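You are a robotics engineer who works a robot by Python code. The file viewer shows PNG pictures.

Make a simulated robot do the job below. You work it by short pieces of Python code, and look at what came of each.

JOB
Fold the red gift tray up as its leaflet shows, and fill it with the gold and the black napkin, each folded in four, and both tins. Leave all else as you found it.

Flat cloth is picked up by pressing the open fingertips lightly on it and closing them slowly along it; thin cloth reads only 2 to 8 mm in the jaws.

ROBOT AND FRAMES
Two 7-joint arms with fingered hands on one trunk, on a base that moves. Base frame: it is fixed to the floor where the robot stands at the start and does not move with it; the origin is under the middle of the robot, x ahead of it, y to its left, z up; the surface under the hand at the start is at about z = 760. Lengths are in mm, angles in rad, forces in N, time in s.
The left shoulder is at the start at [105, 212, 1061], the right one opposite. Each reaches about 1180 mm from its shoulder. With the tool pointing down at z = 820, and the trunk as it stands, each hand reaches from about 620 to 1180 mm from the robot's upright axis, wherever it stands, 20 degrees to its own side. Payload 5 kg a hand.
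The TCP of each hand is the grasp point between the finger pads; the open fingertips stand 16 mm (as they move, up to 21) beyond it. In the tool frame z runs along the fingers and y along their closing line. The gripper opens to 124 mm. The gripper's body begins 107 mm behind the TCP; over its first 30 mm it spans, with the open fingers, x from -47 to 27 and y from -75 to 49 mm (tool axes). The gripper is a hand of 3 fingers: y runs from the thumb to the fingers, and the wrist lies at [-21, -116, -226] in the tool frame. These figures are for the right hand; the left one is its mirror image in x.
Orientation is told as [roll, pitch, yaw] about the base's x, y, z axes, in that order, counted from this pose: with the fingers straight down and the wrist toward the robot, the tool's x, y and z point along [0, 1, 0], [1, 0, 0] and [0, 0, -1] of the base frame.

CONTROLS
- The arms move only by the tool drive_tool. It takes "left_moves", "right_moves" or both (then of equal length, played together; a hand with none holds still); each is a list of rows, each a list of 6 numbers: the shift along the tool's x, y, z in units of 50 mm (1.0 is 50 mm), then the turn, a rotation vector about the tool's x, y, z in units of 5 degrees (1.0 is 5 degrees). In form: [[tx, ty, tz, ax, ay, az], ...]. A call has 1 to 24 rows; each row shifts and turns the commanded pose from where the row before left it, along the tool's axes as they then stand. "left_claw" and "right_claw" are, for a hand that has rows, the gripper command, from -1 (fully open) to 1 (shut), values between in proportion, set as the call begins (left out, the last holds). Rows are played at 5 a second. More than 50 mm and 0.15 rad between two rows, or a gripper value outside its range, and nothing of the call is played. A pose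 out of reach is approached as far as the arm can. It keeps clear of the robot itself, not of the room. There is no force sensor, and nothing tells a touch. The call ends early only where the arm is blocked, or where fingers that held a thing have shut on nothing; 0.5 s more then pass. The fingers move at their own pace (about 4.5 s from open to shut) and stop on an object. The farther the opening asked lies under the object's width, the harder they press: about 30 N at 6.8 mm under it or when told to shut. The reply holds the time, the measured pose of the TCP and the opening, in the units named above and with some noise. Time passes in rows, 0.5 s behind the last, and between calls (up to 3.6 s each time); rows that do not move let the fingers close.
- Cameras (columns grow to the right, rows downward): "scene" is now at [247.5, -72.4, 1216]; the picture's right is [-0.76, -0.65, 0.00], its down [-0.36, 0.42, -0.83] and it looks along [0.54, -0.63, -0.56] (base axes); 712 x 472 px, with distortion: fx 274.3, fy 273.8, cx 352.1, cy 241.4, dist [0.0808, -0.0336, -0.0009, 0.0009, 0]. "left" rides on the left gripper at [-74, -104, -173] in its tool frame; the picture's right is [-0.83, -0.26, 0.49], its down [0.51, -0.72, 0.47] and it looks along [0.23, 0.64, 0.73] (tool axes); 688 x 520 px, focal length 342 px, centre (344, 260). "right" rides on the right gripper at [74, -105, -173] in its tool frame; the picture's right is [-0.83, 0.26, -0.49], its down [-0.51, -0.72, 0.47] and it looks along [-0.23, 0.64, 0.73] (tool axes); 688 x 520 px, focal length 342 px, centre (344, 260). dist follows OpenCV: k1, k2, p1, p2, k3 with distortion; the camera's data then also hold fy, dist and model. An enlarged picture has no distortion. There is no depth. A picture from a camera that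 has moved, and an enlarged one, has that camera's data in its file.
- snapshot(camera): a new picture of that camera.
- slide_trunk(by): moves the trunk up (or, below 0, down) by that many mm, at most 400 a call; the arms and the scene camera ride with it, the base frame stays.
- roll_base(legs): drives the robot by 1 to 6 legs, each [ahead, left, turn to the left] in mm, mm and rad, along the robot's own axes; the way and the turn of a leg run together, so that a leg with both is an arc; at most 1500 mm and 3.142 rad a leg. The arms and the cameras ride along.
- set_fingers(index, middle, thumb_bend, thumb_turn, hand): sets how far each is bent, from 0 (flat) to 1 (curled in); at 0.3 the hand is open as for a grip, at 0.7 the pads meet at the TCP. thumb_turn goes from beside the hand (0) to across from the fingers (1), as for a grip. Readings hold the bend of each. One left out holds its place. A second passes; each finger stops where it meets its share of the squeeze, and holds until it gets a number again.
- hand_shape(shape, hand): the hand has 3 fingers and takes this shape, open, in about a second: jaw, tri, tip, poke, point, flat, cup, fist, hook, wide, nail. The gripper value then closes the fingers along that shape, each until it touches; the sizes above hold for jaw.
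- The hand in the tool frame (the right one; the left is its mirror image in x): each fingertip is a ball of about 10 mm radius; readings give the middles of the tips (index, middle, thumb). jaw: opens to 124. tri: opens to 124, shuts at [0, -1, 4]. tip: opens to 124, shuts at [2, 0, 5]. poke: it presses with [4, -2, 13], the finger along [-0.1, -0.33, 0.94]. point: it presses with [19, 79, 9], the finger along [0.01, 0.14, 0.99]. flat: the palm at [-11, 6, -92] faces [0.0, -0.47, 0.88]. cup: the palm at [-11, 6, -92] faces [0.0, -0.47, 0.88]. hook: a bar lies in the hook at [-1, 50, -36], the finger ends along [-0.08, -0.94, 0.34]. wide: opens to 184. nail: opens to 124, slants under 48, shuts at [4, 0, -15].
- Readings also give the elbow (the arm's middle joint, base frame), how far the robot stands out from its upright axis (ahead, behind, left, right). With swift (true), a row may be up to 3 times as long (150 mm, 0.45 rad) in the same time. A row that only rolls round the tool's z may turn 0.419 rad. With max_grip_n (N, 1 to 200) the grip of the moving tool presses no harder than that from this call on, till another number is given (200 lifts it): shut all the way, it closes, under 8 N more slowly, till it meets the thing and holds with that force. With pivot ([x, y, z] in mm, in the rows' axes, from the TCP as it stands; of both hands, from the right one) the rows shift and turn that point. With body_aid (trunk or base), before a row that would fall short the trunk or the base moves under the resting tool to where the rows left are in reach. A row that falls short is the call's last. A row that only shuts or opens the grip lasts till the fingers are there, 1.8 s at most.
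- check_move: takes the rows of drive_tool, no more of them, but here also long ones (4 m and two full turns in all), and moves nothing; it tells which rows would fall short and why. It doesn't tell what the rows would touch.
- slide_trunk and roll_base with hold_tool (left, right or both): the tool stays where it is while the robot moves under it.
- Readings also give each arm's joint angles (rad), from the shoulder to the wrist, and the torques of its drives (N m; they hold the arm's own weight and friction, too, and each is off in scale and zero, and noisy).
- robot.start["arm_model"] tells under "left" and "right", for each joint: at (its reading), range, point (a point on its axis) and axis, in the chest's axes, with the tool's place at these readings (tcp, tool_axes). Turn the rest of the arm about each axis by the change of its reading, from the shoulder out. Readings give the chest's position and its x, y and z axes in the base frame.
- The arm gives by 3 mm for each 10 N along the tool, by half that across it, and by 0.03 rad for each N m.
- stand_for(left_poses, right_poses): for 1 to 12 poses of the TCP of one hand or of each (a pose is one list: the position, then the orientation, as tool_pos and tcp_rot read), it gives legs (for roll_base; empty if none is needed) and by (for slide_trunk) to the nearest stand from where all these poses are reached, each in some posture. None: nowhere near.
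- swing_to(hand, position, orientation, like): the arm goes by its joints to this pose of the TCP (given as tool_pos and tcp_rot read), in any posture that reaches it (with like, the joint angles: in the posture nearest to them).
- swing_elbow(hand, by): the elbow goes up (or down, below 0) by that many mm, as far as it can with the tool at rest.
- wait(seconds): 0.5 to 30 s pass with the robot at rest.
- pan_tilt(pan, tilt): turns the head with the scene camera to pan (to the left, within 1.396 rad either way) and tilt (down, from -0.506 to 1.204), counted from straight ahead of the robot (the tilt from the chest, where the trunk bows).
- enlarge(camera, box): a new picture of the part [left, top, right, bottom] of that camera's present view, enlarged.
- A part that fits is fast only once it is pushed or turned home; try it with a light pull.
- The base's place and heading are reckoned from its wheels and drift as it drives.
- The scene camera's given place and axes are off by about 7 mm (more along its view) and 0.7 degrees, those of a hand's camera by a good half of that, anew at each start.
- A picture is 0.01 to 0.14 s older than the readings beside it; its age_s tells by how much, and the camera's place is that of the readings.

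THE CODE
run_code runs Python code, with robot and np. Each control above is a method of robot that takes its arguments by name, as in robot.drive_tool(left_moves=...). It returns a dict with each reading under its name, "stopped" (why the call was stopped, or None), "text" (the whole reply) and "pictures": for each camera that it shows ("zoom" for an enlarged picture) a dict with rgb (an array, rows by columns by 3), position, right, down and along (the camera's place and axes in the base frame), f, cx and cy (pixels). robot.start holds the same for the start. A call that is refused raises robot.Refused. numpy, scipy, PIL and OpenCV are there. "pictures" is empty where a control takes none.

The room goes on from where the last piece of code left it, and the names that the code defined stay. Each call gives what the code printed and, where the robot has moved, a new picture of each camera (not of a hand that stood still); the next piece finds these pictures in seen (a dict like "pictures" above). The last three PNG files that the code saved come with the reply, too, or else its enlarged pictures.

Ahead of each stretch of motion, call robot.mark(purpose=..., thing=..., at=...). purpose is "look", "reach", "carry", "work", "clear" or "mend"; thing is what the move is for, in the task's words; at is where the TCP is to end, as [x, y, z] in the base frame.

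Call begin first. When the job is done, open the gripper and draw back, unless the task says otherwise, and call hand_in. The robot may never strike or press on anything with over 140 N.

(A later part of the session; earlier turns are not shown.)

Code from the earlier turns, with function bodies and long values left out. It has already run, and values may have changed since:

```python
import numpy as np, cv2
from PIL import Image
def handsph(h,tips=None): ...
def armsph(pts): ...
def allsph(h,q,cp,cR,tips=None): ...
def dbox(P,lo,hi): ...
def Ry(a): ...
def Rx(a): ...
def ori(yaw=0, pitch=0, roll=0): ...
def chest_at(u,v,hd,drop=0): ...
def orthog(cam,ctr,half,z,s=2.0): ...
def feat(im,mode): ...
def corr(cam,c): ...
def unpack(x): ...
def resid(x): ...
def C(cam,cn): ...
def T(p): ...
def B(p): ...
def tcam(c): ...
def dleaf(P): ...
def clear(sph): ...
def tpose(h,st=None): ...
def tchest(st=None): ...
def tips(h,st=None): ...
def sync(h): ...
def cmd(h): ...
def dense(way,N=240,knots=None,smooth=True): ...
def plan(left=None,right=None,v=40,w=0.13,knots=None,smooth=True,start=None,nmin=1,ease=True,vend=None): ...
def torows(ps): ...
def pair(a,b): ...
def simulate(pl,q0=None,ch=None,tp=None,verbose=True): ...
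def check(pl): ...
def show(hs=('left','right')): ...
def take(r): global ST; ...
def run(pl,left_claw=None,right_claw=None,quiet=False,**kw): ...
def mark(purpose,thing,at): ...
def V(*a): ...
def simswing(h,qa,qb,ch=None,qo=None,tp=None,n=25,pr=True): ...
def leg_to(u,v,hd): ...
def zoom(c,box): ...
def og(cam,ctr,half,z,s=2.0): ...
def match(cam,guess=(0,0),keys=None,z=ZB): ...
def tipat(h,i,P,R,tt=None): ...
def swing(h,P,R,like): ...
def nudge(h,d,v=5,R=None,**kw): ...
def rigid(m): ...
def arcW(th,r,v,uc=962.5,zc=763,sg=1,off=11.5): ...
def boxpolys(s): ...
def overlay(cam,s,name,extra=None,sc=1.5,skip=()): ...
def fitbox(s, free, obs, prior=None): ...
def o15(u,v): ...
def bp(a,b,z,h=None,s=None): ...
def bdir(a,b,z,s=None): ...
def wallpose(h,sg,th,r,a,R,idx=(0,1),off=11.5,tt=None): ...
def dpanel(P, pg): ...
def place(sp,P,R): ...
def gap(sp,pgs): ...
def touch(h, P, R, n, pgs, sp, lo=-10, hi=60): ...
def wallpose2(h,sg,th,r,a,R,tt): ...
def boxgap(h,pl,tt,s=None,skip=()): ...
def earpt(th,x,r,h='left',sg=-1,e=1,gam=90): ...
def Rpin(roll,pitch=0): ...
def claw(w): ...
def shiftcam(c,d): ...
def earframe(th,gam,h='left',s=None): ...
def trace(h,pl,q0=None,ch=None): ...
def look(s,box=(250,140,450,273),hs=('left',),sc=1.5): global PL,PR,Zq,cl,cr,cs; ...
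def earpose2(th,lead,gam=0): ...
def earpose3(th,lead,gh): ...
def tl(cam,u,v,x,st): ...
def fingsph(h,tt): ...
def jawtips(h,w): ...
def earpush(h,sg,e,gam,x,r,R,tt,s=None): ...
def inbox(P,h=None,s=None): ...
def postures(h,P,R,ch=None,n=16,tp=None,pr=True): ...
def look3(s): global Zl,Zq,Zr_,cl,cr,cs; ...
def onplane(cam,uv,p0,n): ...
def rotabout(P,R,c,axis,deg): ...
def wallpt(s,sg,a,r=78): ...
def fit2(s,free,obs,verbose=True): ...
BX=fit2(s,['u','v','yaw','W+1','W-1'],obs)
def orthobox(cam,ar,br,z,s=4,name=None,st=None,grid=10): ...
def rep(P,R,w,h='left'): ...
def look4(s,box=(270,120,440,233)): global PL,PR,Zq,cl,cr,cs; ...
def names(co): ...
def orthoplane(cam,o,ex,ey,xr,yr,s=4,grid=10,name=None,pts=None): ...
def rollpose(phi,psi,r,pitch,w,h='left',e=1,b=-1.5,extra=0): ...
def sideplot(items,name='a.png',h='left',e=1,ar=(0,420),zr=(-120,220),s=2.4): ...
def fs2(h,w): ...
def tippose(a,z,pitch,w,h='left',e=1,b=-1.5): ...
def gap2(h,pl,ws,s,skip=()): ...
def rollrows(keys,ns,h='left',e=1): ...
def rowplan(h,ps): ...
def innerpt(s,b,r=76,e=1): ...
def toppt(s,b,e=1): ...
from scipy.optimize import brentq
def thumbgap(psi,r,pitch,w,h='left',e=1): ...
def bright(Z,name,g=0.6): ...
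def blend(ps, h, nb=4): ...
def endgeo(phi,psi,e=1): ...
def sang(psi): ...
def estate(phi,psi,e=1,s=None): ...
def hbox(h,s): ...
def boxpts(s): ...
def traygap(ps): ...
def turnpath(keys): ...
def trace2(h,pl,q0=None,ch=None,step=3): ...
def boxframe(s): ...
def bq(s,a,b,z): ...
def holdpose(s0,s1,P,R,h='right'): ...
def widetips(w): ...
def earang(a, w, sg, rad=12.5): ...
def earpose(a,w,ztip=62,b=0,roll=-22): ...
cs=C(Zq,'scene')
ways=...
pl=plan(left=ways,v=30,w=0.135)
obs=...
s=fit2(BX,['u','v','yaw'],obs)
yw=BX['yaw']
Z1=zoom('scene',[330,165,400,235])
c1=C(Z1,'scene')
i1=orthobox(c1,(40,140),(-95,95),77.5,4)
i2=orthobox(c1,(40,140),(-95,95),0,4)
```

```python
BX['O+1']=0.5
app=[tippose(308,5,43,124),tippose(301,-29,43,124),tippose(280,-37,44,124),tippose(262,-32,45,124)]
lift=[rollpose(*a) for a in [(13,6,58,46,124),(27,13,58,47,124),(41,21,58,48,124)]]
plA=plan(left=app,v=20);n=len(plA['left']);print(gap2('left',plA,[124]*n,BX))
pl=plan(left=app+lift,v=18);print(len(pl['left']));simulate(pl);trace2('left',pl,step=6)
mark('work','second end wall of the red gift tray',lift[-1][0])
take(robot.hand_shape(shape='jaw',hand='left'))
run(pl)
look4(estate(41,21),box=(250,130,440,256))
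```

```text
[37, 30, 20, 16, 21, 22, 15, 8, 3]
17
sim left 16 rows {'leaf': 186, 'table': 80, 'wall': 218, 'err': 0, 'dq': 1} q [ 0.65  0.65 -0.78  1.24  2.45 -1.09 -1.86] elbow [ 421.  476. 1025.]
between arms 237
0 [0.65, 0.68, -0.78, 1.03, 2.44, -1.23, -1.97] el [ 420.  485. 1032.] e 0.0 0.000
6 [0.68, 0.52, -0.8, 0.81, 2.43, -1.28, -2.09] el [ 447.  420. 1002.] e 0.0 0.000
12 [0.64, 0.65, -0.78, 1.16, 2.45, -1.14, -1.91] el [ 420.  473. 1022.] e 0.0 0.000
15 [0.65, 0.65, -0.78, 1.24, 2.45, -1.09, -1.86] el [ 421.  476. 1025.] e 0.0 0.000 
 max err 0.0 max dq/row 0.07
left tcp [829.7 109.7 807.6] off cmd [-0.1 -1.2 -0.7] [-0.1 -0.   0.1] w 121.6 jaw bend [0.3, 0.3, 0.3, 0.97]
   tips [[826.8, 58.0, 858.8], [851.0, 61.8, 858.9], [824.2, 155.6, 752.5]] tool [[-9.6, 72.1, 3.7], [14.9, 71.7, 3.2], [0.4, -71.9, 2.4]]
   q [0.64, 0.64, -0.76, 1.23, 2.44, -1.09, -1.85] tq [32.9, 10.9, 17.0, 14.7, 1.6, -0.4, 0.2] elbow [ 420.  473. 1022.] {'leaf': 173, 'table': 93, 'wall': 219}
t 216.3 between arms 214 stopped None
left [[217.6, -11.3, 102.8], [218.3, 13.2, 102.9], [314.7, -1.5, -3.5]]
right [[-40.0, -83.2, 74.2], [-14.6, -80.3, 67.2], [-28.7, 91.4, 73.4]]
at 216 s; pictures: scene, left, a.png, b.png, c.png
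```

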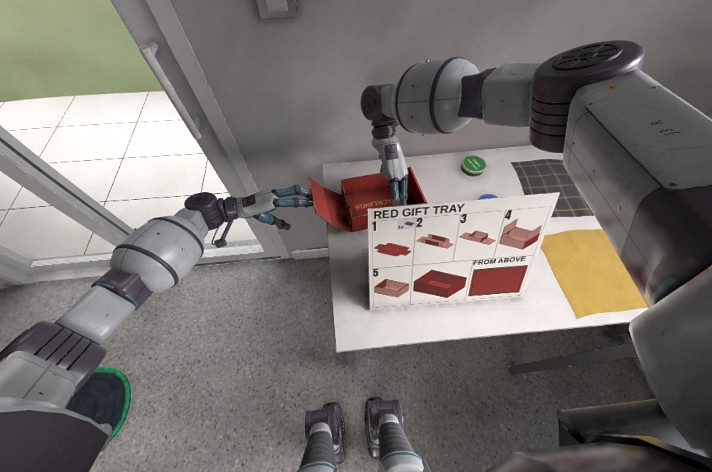

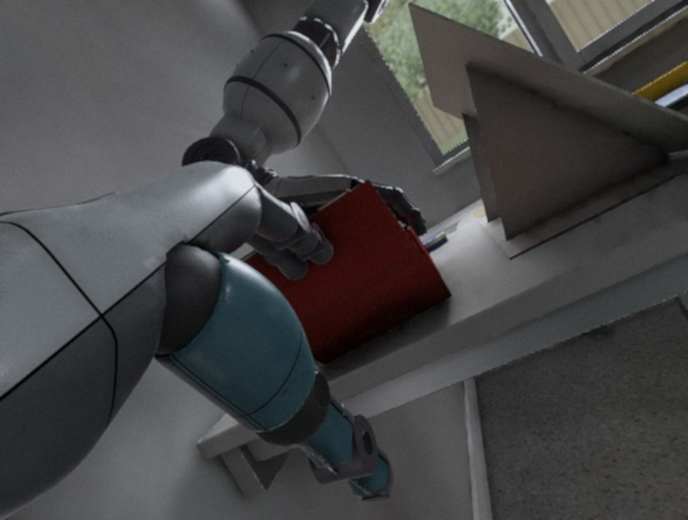

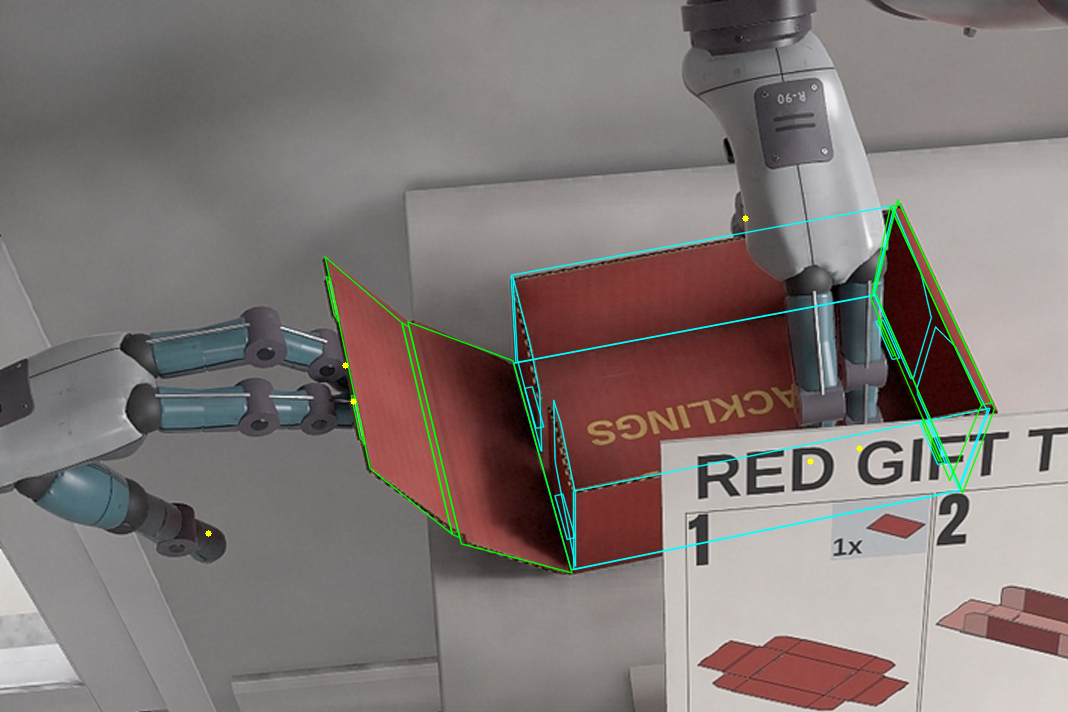

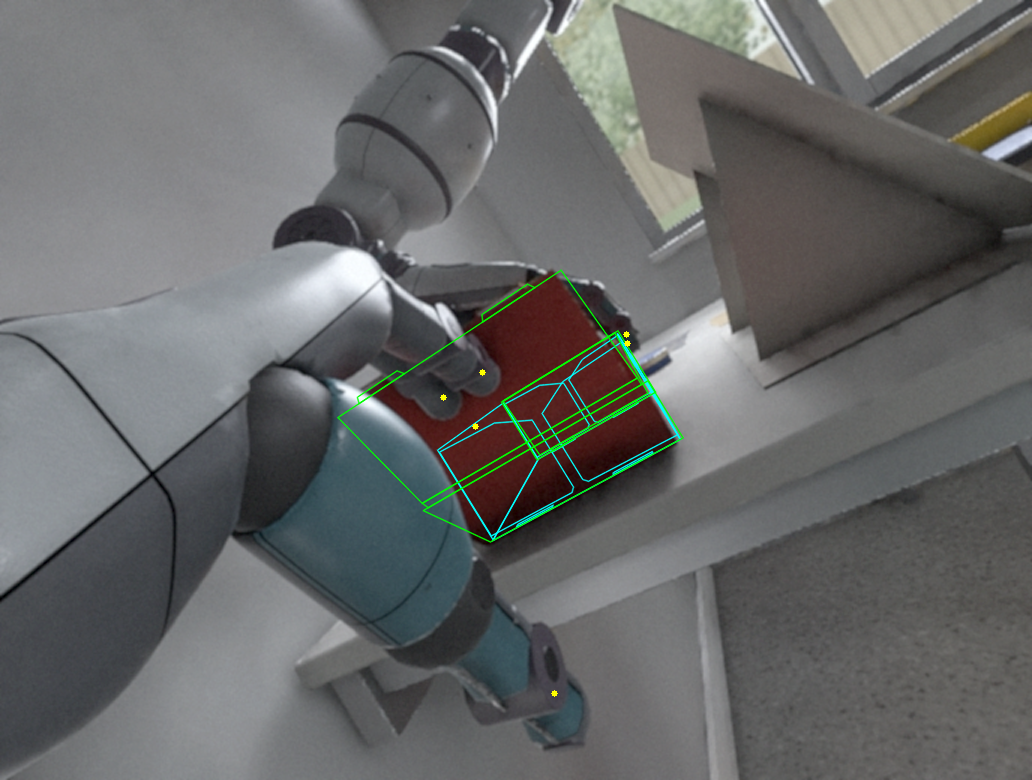

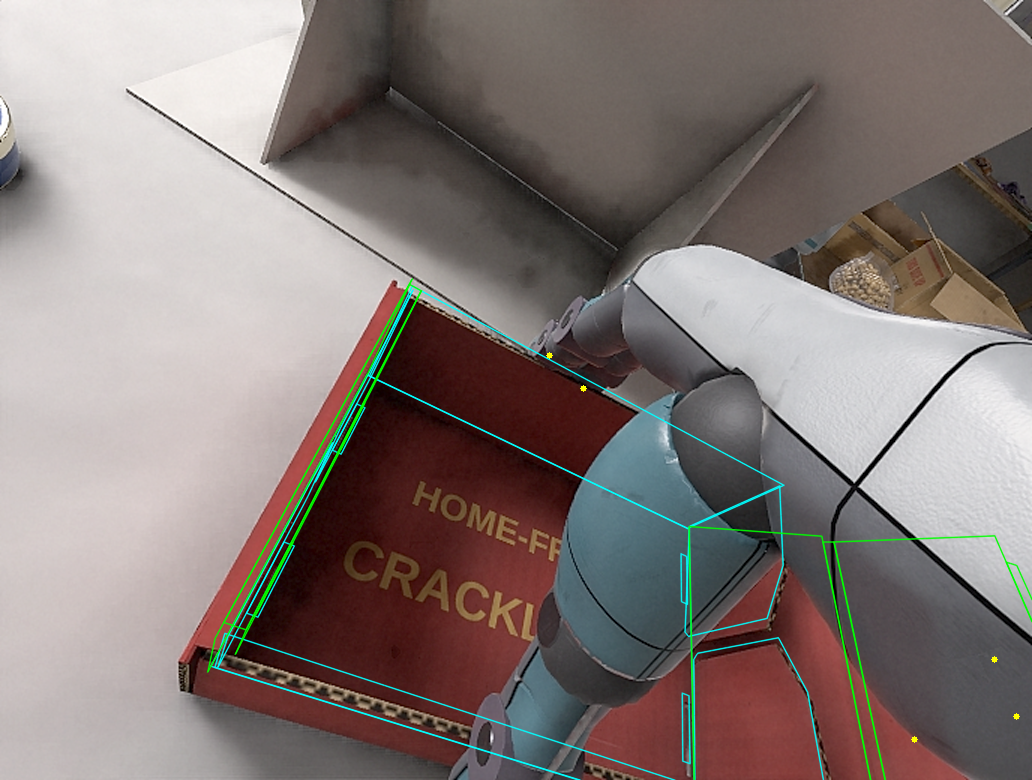

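```python
keys=[(41,21,58,48,124),(58,31,57,49,102),(74,42,56,49,84),(88,53,55,49,66)]
for psi,r,g in ((66,55,4),(78,55,1),(90,55,0),(102,55,0)):
    pt=brentq(lambda p_:thumbgap(psi,r,p_,66)-g,10,60,xtol=0.1);keys.append((90,psi,r,pt,66))
print(np.round(keys,1))
ps,par=rollrows(keys,[4,3,4,2,2,2,2]);pl=rowplan('left',ps);simulate(pl)
print([round(np.linalg.norm(b_[0]-a_[0])) for a_,b_ in zip(pl['left'][:-1],pl['left'][1:])])
mark('work','second end wall of the red gift tray',ps[-1][0])
run(pl,left_claw=claw(66),max_grip_n=25)
look4(estate(90,102),box=(300,150,440,243))
```

```text
[[ 41.   21.   58.   48.  124. ]
 [ 58.   31.   57.   49.  102. ]
 [ 74.   42.   56.   49.   84. ]
 [ 88.   53.   55.   49.   66. ]
 [ 90.   66.   55.   42.1  66. ]
 [ 90.   78.   55.   37.9  66. ]
 [ 90.   90.   55.   33.8  66. ]
 [ 90.  102.   55.   31.4  66. ]]
sim left 19 rows {'leaf': 137, 'table': 9, 'wall': 192, 'err': 0, 'dq': 1} q [ 0.89  0.54 -1.11  1.39  2.08 -0.7  -1.4 ] elbow [ 510.  424. 1054.]
between arms 42
[16, 16, 16, 16, 19, 19, 19, 13, 12, 12, 12, 7, 7, 5, 5, 5, 5, 6, 6]
left tcp [852.4 -64.5 819.5] off cmd [ 0.1 -0.4  0.4] [0. 0. 0.] w 67.8 jaw bend [0.49, 0.48, 0.46, 1.0]
   tips [[849.5, -105.3, 837.1], [873.2, -102.0, 836.4], [847.4, -28.3, 793.0]] tool [[-8.1, 43.4, 5.9], [15.9, 42.8, 6.3], [-0.3, -45.0, 3.6]]
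   q [0.9, 0.55, -1.13, 1.39, 2.09, -0.69, -1.41] tq [37.4, 2.0, 16.8, 13.7, 0.6, 0.4, 0.2] elbow [ 513.  425. 1056.] {'leaf': 136, 'table': 22, 'wall': 193}
t 220.6 between arms 68 stopped None
left [[52.7, -9.5, 81.1], [53.0, 14.5, 80.4], [129.4, -1.7, 37.0]]
right [[-40.1, -83.3, 74.3], [-14.7, -80.4, 67.3], [-28.4, 91.2, 73.5]]
at 221 s; pictures: scene, left, a.png, b.png, c.png
```

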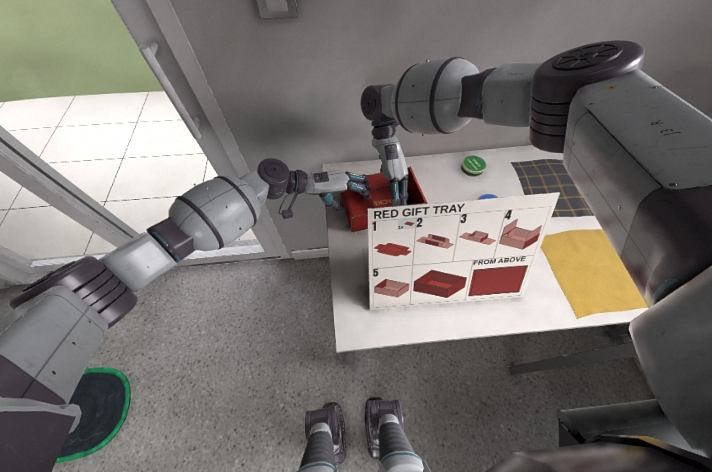

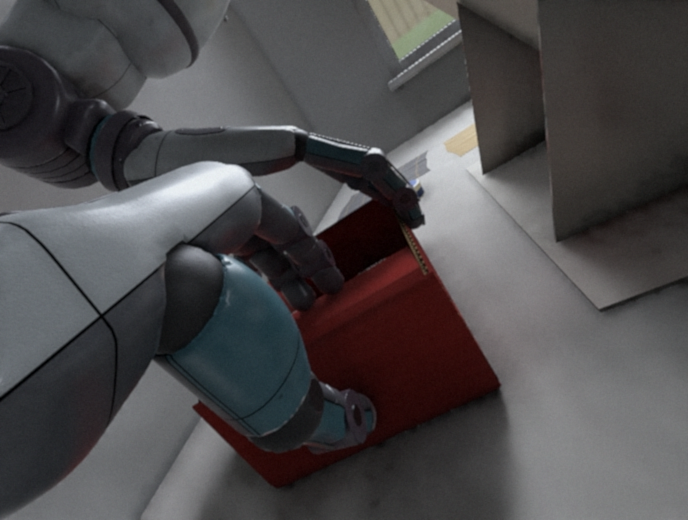

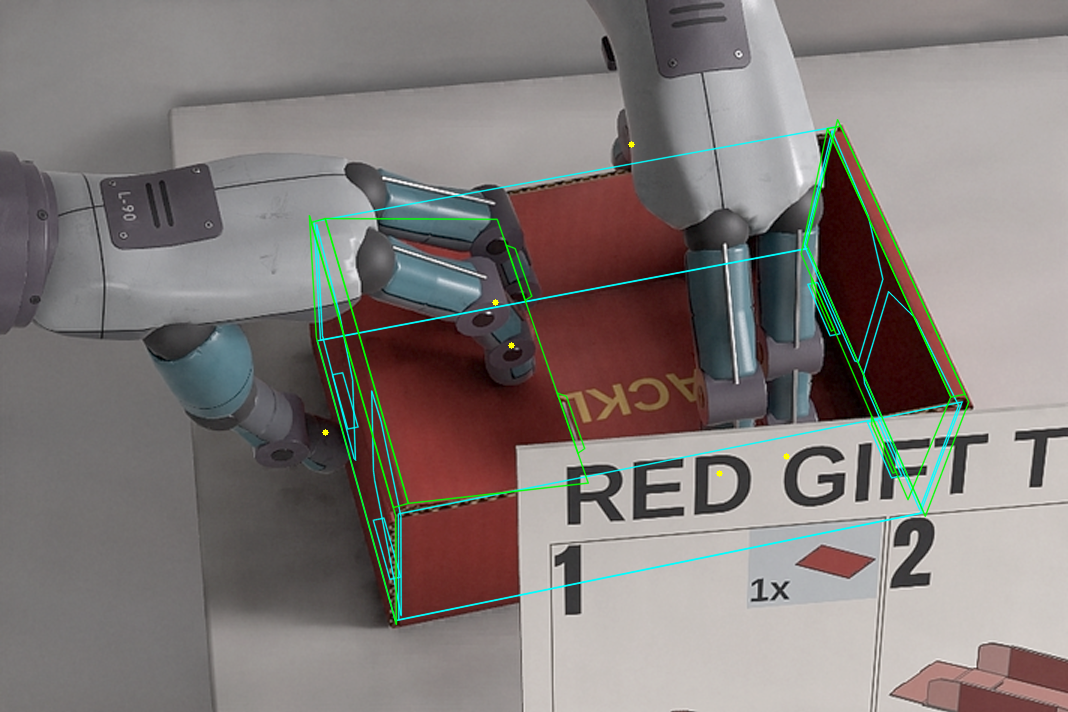

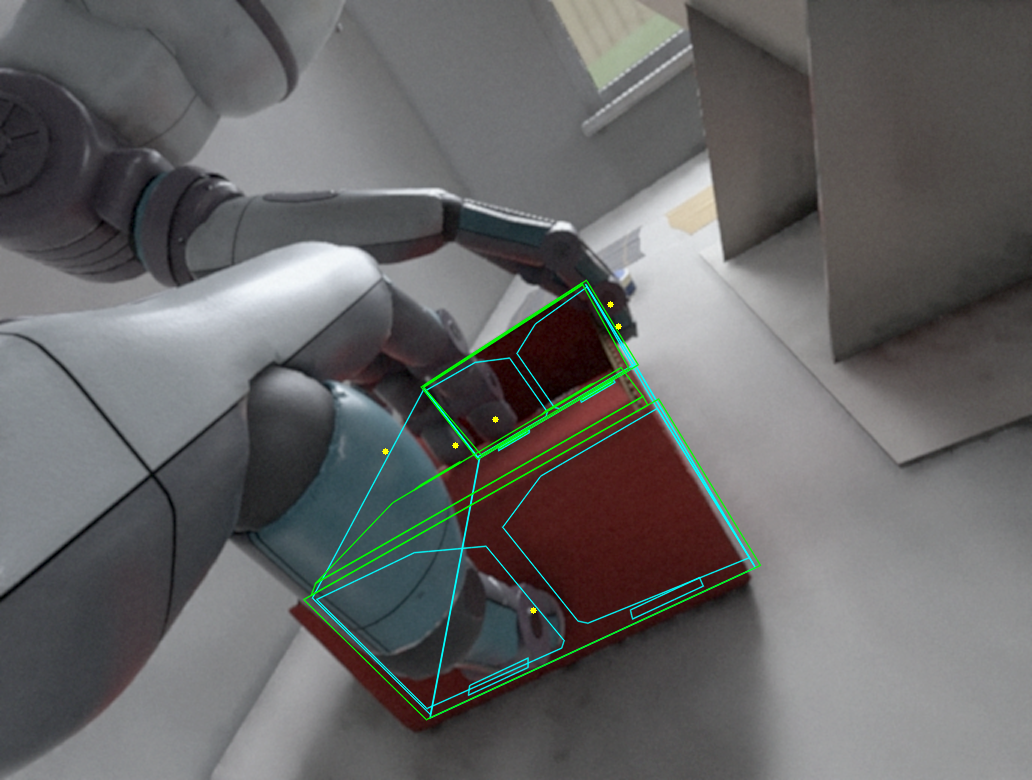

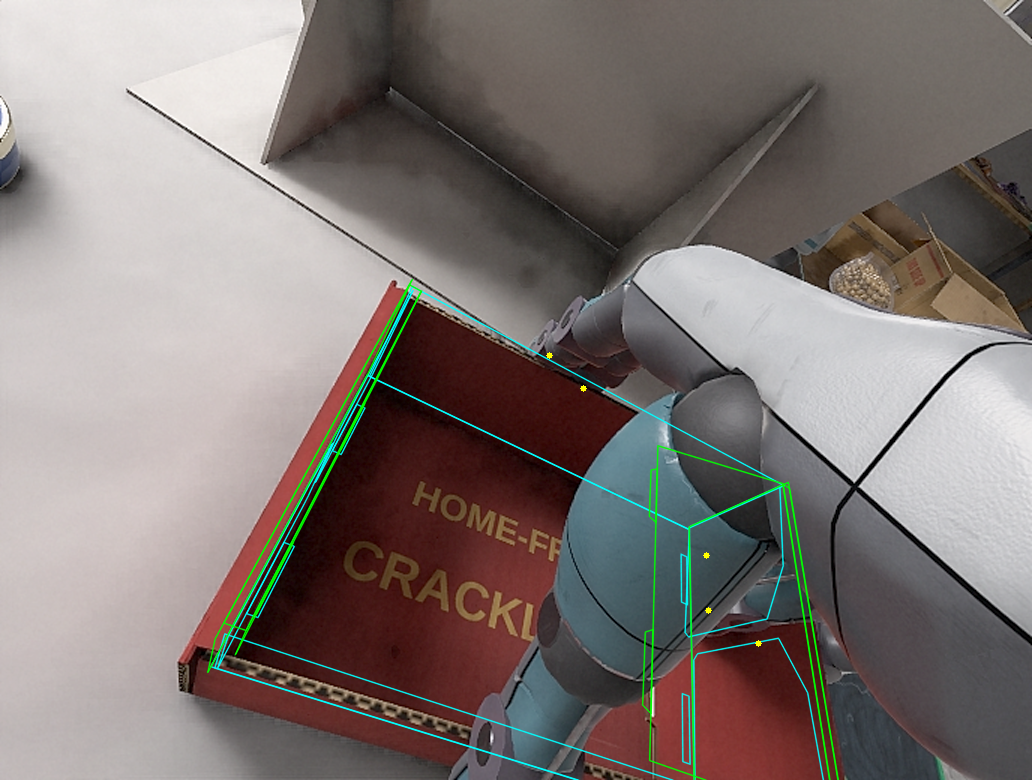

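```python
keys=[(90,102,55,31.4,66)]
for psi,r,w in ((118,55,56),(140,53,41),(161,51,25),(180,49,8.5)):
    f_=lambda p_:thumbgap(psi,r,p_,w)+0.7
    pt=brentq(f_,3,45,xtol=0.1) if f_(3)*f_(45)<0 else 5;keys.append((90,psi,r,pt,w))
print(np.round(keys,1))
keys=[(90,102,55,31.4,66),(90,119,55,23,56),(90,140,53,14,41),(90,161,51,8,25),(90,180,49,5,8.5)]
ps,par=rollrows(keys,[2,3,3,3])
for a_,(P,R) in zip(par,ps):
    th=inbox(P+R@jawtips('left',a_[4])[2],'left');print(np.round(a_),rep(P,R,a_[4]),'thumb gap %.1f'%(th[0]-128.3))
pl=rowplan('left',ps+[ps[-1]]*2);simulate(pl)
```

```text
[[ 90.  102.   55.   31.4  66. ]
 [ 90.  118.   55.   20.5  56. ]
 [ 90.  140.   53.    5.2  41. ]
 [ 90.  161.   51.    5.   25. ]
 [ 90.  180.   49.    5.    8.5]]
[ 90. 110.  55.  27.  61.] [[55.2, -10.0, 71.6], [127.4, -1.5, 36.1]] thumb gap -0.9
[ 90. 119.  55.  23.  56.] [[56.8, -10.0, 63.4], [126.9, -1.5, 35.3]] thumb gap -1.4
[ 90. 126.  54.  20.  51.] [[59.8, -10.0, 57.1], [126.5, -1.5, 34.4]] thumb gap -1.8
[ 90. 133.  54.  17.  46.] [[63.3, -10.0, 51.5], [126.4, -1.5, 33.7]] thumb gap -1.9
[ 90. 140.  53.  14.  41.] [[67.4, -10.0, 46.3], [126.5, -1.5, 33.2]] thumb gap -1.8
[ 90. 147.  52.  12.  36.] [[72.3, -10.0, 41.7], [126.5, -1.5, 31.7]] thumb gap -1.8
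[ 90. 154.  52.  10.  30.] [[77.4, -10.0, 37.8], [126.7, -1.5, 30.6]] thumb gap -1.6
[ 90. 161.  51.   8.  25.] [[83.1, -10.0, 34.5], [127.3, -1.5, 29.8]] thumb gap -1.0
[ 90. 167.  50.   7.  20.] [[88.3, -10.0, 32.3], [127.2, -1.5, 29.1]] thumb gap -1.1
[ 90. 174.  50.   6.  14.] [[93.8, -10.0, 30.7], [127.3, -1.5, 28.7]] thumb gap -1.0
[ 90. 180.  49.   5.   8.] [[99.2, -10.0, 29.8], [127.3, -1.5, 28.8]] thumb gap -1.0
sim left 13 rows {'leaf': 127, 'table': 11, 'wall': 185, 'err': 0, 'dq': 1} q [ 1.2   0.53 -1.52  1.44  1.64 -0.68 -0.79] elbow [ 587.  418. 1143.]
between arms 68
at 221 s; pictures: none, as the robot has not moved
```

```python
mark('work','second inner wall of the red gift tray',ps[-1][0])
run(pl,left_claw=1,max_grip_n=25)
look4(estate(90,180),box=(300,150,440,243))
bright(zoom('right',[380,380,600,520]),'c.png',0.6)
```

```text
STOPPED stopped in row 8 (left hand): the held thing left the tool; the commanded pose is now the measured one
clock: 223.0
left_tool_pos: [786.9, -335.6, 793.2]
left_tcp_rot: [0.0, -0.157, -1.787]
left_width: 36.4
left_shape: jaw
left_bend: [0.6, 0.59, 0.58, 1.0]
left_fingertips: [[-8.0, 24.7, 4.2], [15.1, 26.2, 5.5], [0.4, -27.6, 3.8]]
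left_joint angles: [1.166, 0.536, -1.482, 1.433, 1.702, -0.653, -0.867]
left_joint torques: [42.97, -0.17, 20.48, 10.55, 0.57, 1.01, 0.1]
left_elbow: [691.0, 201.1, 1133.2]
right_tool_pos: [762.6, -472.9, 835.9]
right_tcp_rot: [0.054, -0.019, 2.871]
right_width: 159.6
right_shape: fingers
right_bend: [0.22, 0.25, 0.03, 1.0]
right_fingertips: [[10.8, 83.7, -2.2], [-16.2, 82.8, 3.5], [-11.2, -88.8, -7.2]]
right_joint angles: [1.538, 0.384, -1.932, 1.037, 1.944, -1.682, -2.583]
right_joint torques: [43.9, 1.62, 12.28, -6.74, 0.94, -1.5, 0.74]
right_elbow: [504.1, -565.9, 1259.0]
left joints allow a turn about the tool's z of: [1.92, -0.175]
trunk travel left (down, up): [-549.0, 14.0]
robot x, y, heading: [194.0, -72.7, -0.342]
stands out: [850.0, 260.0, 510.0, 460.0]
chest position: [189.3, -71.4, 1369.9]
chest axes: [[0.9262, -0.3327, -0.1773], [0.3381, 0.9411, 0.0], [0.1669, -0.0599, 0.9842]]
head pan, tilt: [-0.099, 1.052]
stopped in row 8 (left hand): the held thing left the tool; the commanded pose is now the measured one
left tcp [851.6 -54.2 793.2] off cmd [0. 0. 0.] [0. 0. 0.] w 36.4 jaw bend [0.6, 0.59, 0.58, 1.0]
   tips [[846.8, -80.0, 792.9], [869.9, -78.8, 791.9], [848.6, -27.7, 785.1]] tool [[-8.0, 24.7, 4.2], [15.1, 26.2, 5.5], [0.4, -27.6, 3.8]]
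   q [1.17, 0.54, -1.48, 1.43, 1.7, -0.65, -0.87] tq [43.0, -0.2, 20.5, 10.6, 0.6, 1.0, 0.1] elbow [ 581.  419. 1133.] {'leaf': 127, 'table': 14, 'wall': 184}
right tcp [ 874.7 -191.7  835.9] off cmd [2.  0.3 4.1] [-0.1 -0.4 -0.4] w 159.6 fingers bend [0.22, 0.25, 0.03, 1.0]
   tips [[792.1, -208.3, 840.3], [790.9, -181.7, 833.1], [962.6, -173.8, 840.8]] tool [[10.8, 83.7, -2.2], [-16.2, 82.8, 3.5], [-11.2, -88.8, -7.2]]
   q [1.54, 0.38, -1.93, 1.04, 1.94, -1.68, -2.58] tq [43.9, 1.6, 12.3, -6.7, 0.9, -1.5, 0.7] elbow [ 662. -366. 1259.] {'leaf': 77, 'table': 61, 'wall': 46}
t 223.0 between arms 71 stopped stopped in row 8 (left hand): the held thing left the tool; the commanded pose is now the measured one
Traceback (most recent call last):
  File "code137", line 2, in <module>
    run(pl,left_claw=1,max_grip_n=25)
    ~~~^^^^^^^^^^^^^^^^^^^^^^^^^^^^^^
RuntimeError: stopped
at 223 s; pictures: scene, left
```

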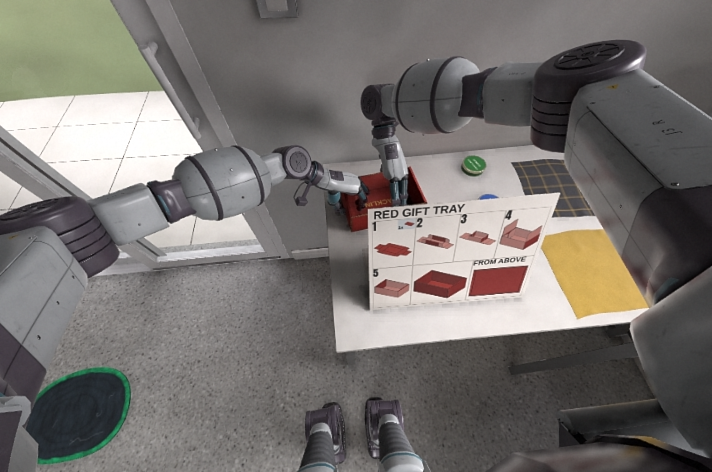

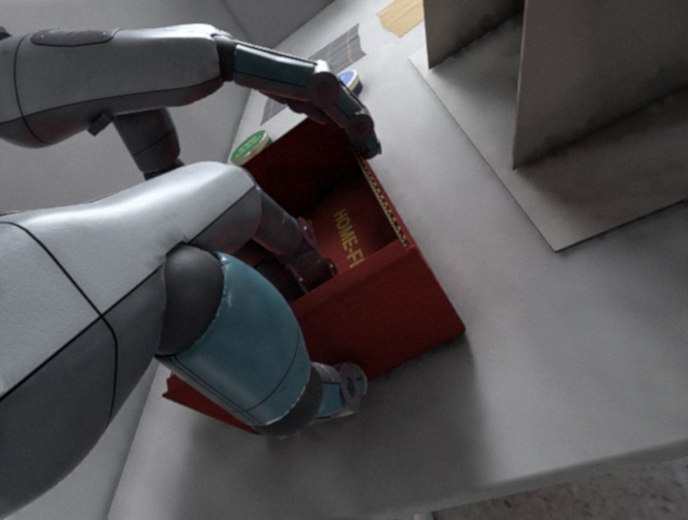

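```python
look4(estate(90,152),box=(300,150,440,243))
bright(zoom('right',[380,380,600,520]),'c.png',0.6)
```

```text
left [[78.1, -8.9, 36.9], [76.4, 14.2, 35.9], [129.8, -0.5, 29.1]]
right [[-41.3, -81.9, 75.3], [-14.8, -79.6, 68.1], [-28.7, 91.6, 75.8]]
at 225 s; pictures: a.png, b.png, c.png
```

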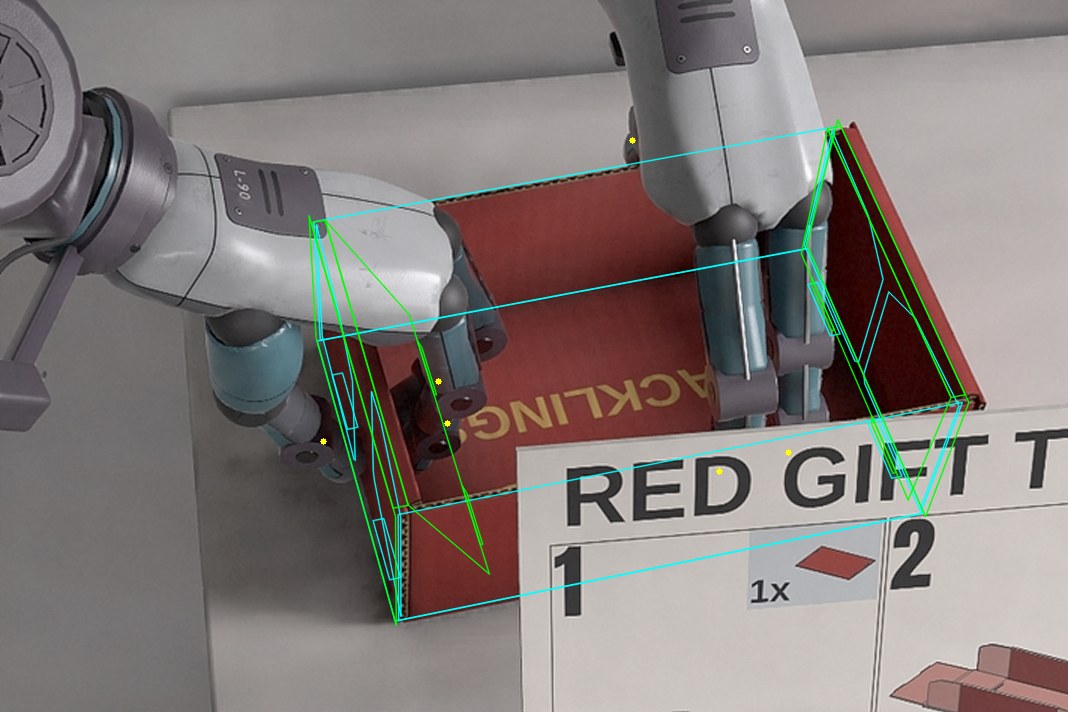

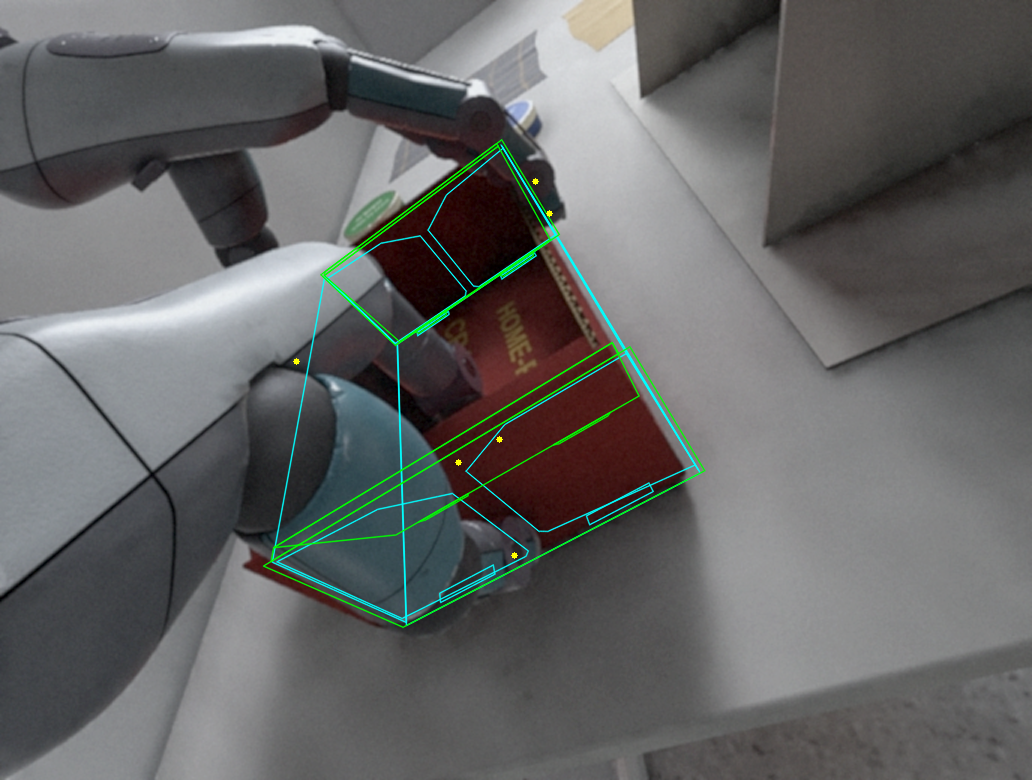

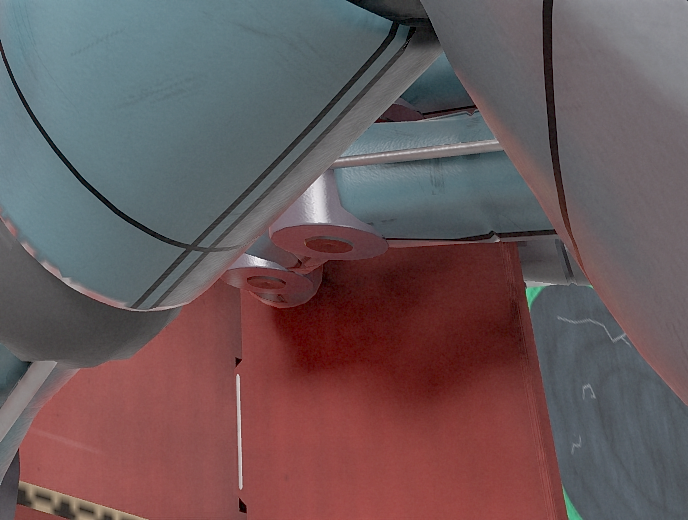

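```python
p,R=cmd('left')
P=p+V(0,0,-7)+bdir(5,0,0);R=ori(yw-90,2)
pl=plan(left=[(P,R)],v=2,ease=False);print(len(pl['left']))
mark('work','tabs of the red gift tray',P)
run(pl,left_claw=1,max_grip_n=25)
print([inbox(t,'left').round(1) for t in tips('left')]);show(('right',))
bright(zoom('right',[420,410,530,520]),'c.png',0.6)
bright(zoom('scene',[335,170,435,240]),'b.png',0.6)
```

```text
6
left tcp [850.9 -49.3 789.7] off cmd [-0.  -0.1  3.5] [-0.4  0.2  0.1] w 10.4 jaw bend [0.71, 0.71, 0.66, 1.0]
   tips [[844.3, -59.9, 787.1], [867.4, -57.7, 788.3], [848.9, -35.2, 787.0]] tool [[-7.9, 9.5, 3.0], [15.3, 10.4, 1.8], [-0.2, -14.4, 2.1]]
   q [1.22, 0.51, -1.55, 1.43, 1.6, -0.7, -0.72] tq [37.3, -3.3, 17.8, 9.8, 0.3, 1.4, 0.0] elbow [ 597.  408. 1150.] {'leaf': 124, 'table': 16, 'wall': 182}
t 225.9 between arms 69 stopped None
[array([98.4, -8.9, 31.1]), array([97.6, 14.4, 32.3]), array([122.4,  -1.2,  31. ])]
right tcp [ 874.3 -194.3  835.5] off cmd [ 1.5 -2.3  3.7] [-0.1 -0.5 -0.2] w 159.8 fingers bend [0.22, 0.25, 0.03, 1.0]
   tips [[791.0, -211.0, 839.3], [791.7, -186.8, 832.3], [961.9, -179.0, 839.8]] tool [[10.7, 84.4, -1.6], [-13.8, 81.7, 4.0], [-8.5, -88.4, -6.4]]
   q [1.54, 0.38, -1.93, 1.03, 1.94, -1.68, -2.59] tq [41.4, -3.3, 15.4, -2.7, 2.4, -0.6, 0.6] elbow [ 661. -366. 1258.] {'leaf': 78, 'table': 62, 'wall': 46}
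t 225.9 between arms 69 stopped None
at 226 s; pictures: scene, left, c.png, b.png
```

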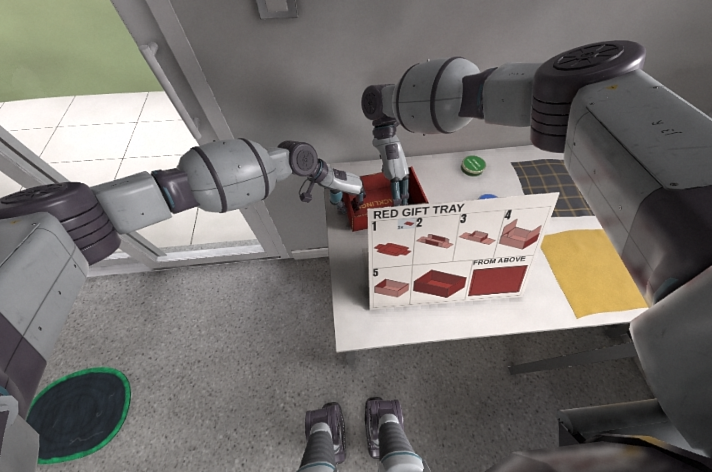

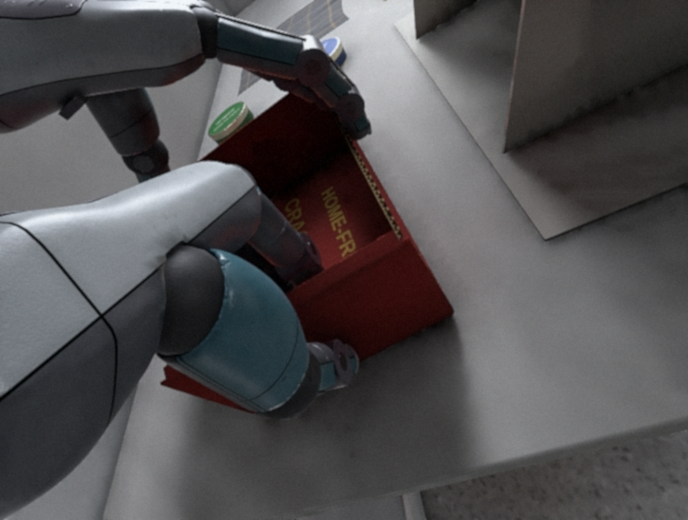

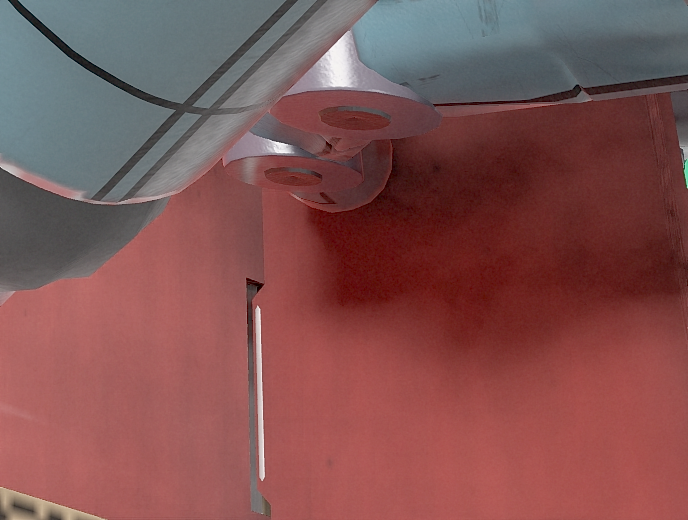

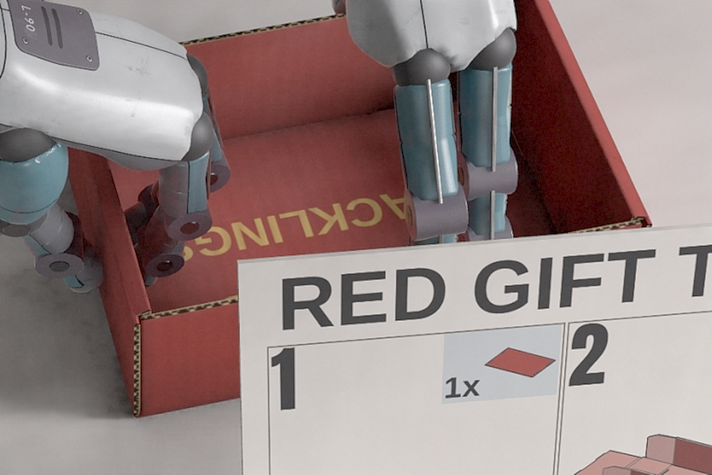

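```python
nudge('left',V(0,0,-3),v=1.5)
bright(zoom('right',[420,410,530,520]),'a.png',0.6)
p,R=cmd('left')
P=p+V(0,0,9)+bdir(-3,0,0)
pl=plan(left=[(P,R)],v=3,ease=False)
mark('clear','second inner wall of the red gift tray',P)
run(pl,left_claw=claw(36))
print([inbox(t,'left').round(1) for t in tips('left')])
bright(zoom('right',[420,410,530,520]),'c.png',0.6)
bright(zoom('scene',[335,160,435,240]),'b.png',0.6)
```

```text
left tcp [850.8 -49.1 789.2] off cmd [-0.1  0.1  6. ] [-0.4  0.1  0.1] w 10.6 jaw bend [0.71, 0.71, 0.66, 1.0]
   tips [[844.2, -59.7, 786.6], [867.4, -57.6, 787.8], [848.8, -35.0, 786.5]] tool [[-7.9, 9.5, 3.0], [15.3, 10.4, 1.8], [-0.2, -14.4, 2.1]]
   q [1.22, 0.51, -1.55, 1.43, 1.6, -0.7, -0.72] tq [35.0, -4.0, 15.4, 8.2, -0.2, 1.0, 0.0] elbow [ 597.  408. 1149.] {'leaf': 124, 'table': 15, 'wall': 182}
t 226.5 between arms 70 stopped None
left tcp [850.2 -52.6 791.2] off cmd [-1.2 -0.4 -1. ] [-0.3  0.2  0.1] w 35.2 jaw bend [0.58, 0.57, 0.59, 1.0]
   tips [[845.8, -81.6, 787.5], [869.8, -79.0, 787.5], [846.3, -23.4, 785.2]] tool [[-8.0, 28.1, 4.9], [16.1, 28.6, 4.8], [-0.1, -29.6, 4.8]]
   q [1.23, 0.51, -1.55, 1.44, 1.59, -0.7, -0.71] tq [42.8, -0.2, 19.5, 10.1, 0.2, 0.7, 0.2] elbow [ 599.  406. 1150.] {'leaf': 124, 'table': 14, 'wall': 183}
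t 228.5 between arms 63 stopped None
[array([ 76.7, -10.1,  31.5]), array([76.2, 14. , 31.5]), array([134.3,  -2.3,  29.2])]
at 229 s; pictures: scene, left, a.png, c.png, b.png
```

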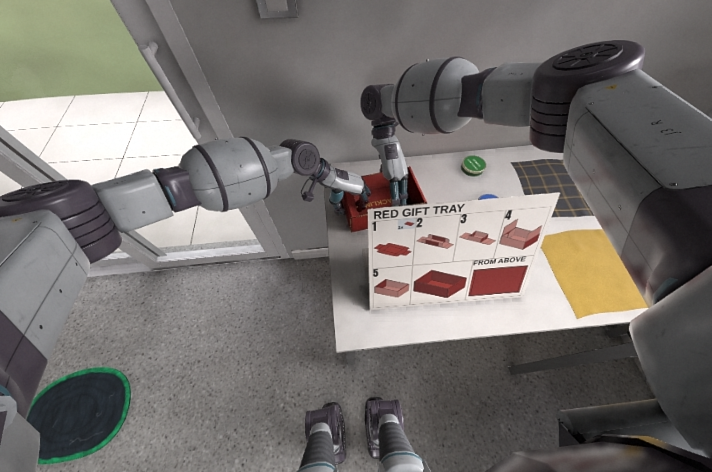

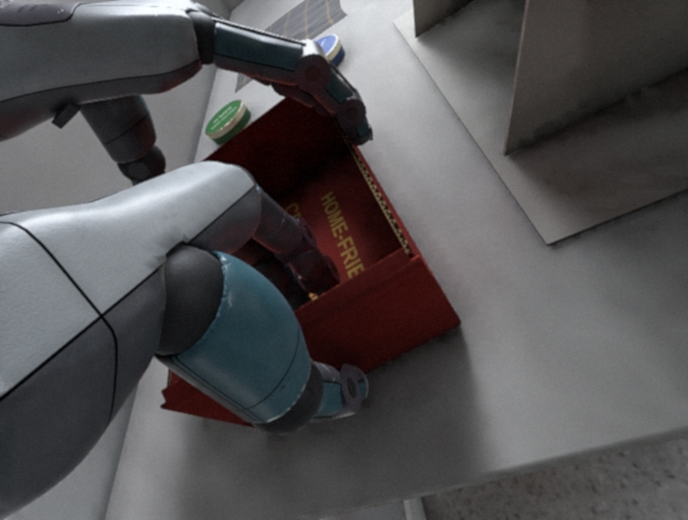

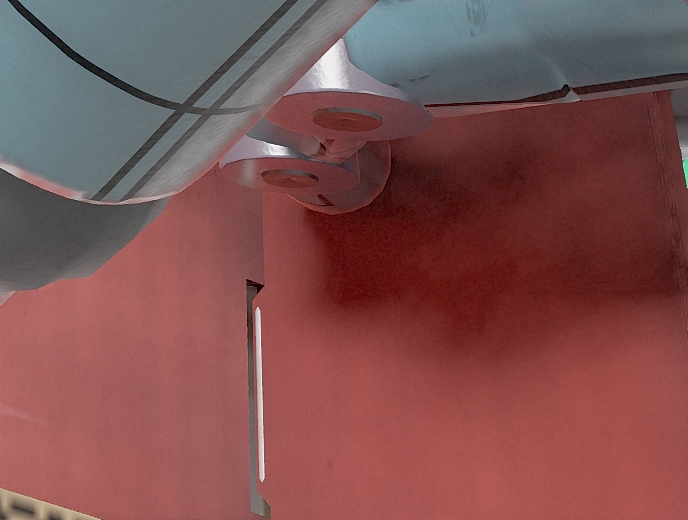

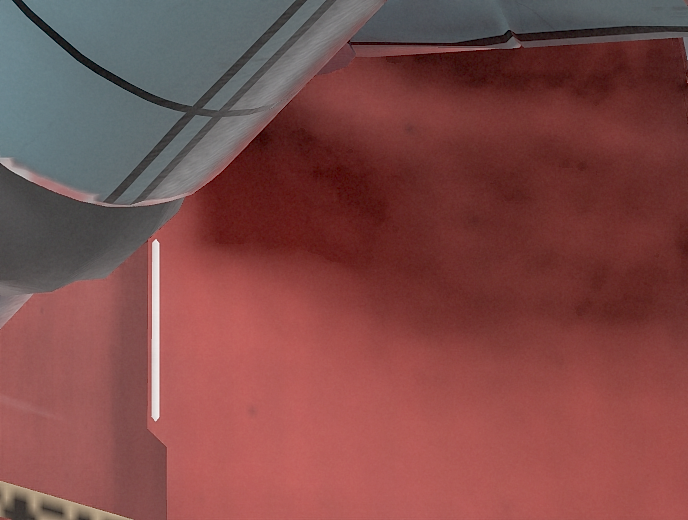

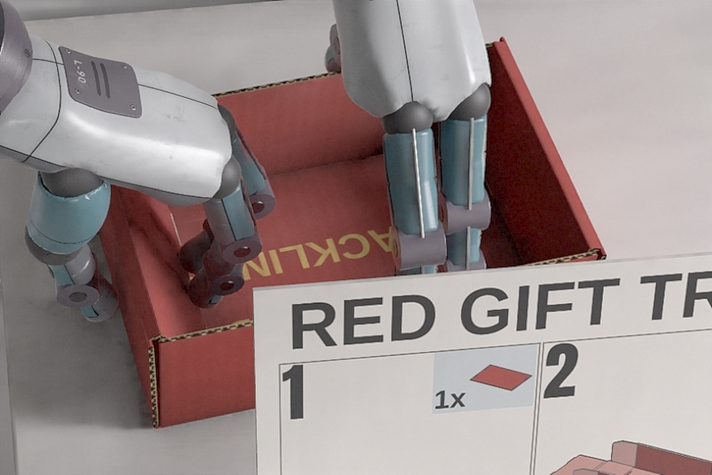

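```python
p,R=cmd('left')
zs=[-2,-3.8,-5.2,-6.3,-7.2,-7.8,-8.5,-9]
ps=[(p+V(0,0,z)+bdir(5.5*min(1,(i+1)/5),0,0),ori(yw-90,2-2*min(1,(i+1)/5))) for i,z in enumerate(zs)]
mark('mend','tabs of the red gift tray',ps[-1][0])
try: run(rowplan('left',ps),left_claw=1,max_grip_n=22)
except RuntimeError as e_: print(e_)
print([inbox(t,'left').round(1) for t in tips('left')])
bright(zoom('right',[420,410,530,520]),'a.png',0.6)
bright(zoom('left',[330,200,480,340]),'b.png',0.6)
```

```text
left tcp [849.7 -45.  783.3] off cmd [-0.9  1.8  0.1] [-0.3 -0.   0.1] w 15.8 jaw bend [0.7, 0.69, 0.66, 1.0]
   tips [[843.0, -59.9, 780.1], [866.0, -56.5, 780.6], [847.9, -34.1, 782.4]] tool [[-8.5, 13.9, 3.3], [14.7, 13.5, 2.8], [-0.4, -11.0, 0.8]]
   q [1.23, 0.51, -1.57, 1.43, 1.56, -0.72, -0.69] tq [39.6, -5.2, 19.1, 10.6, 0.6, 1.4, 0.2] elbow [ 600.  405. 1152.] {'leaf': 122, 'table': 8, 'wall': 183}
t 230.3 between arms 72 stopped None
[array([ 98.6, -10.1,  24.1]), array([99.1, 13.1, 24.6]), array([123.5,  -2. ,  26.4])]
at 230 s; pictures: scene, left, a.png, b.png
```

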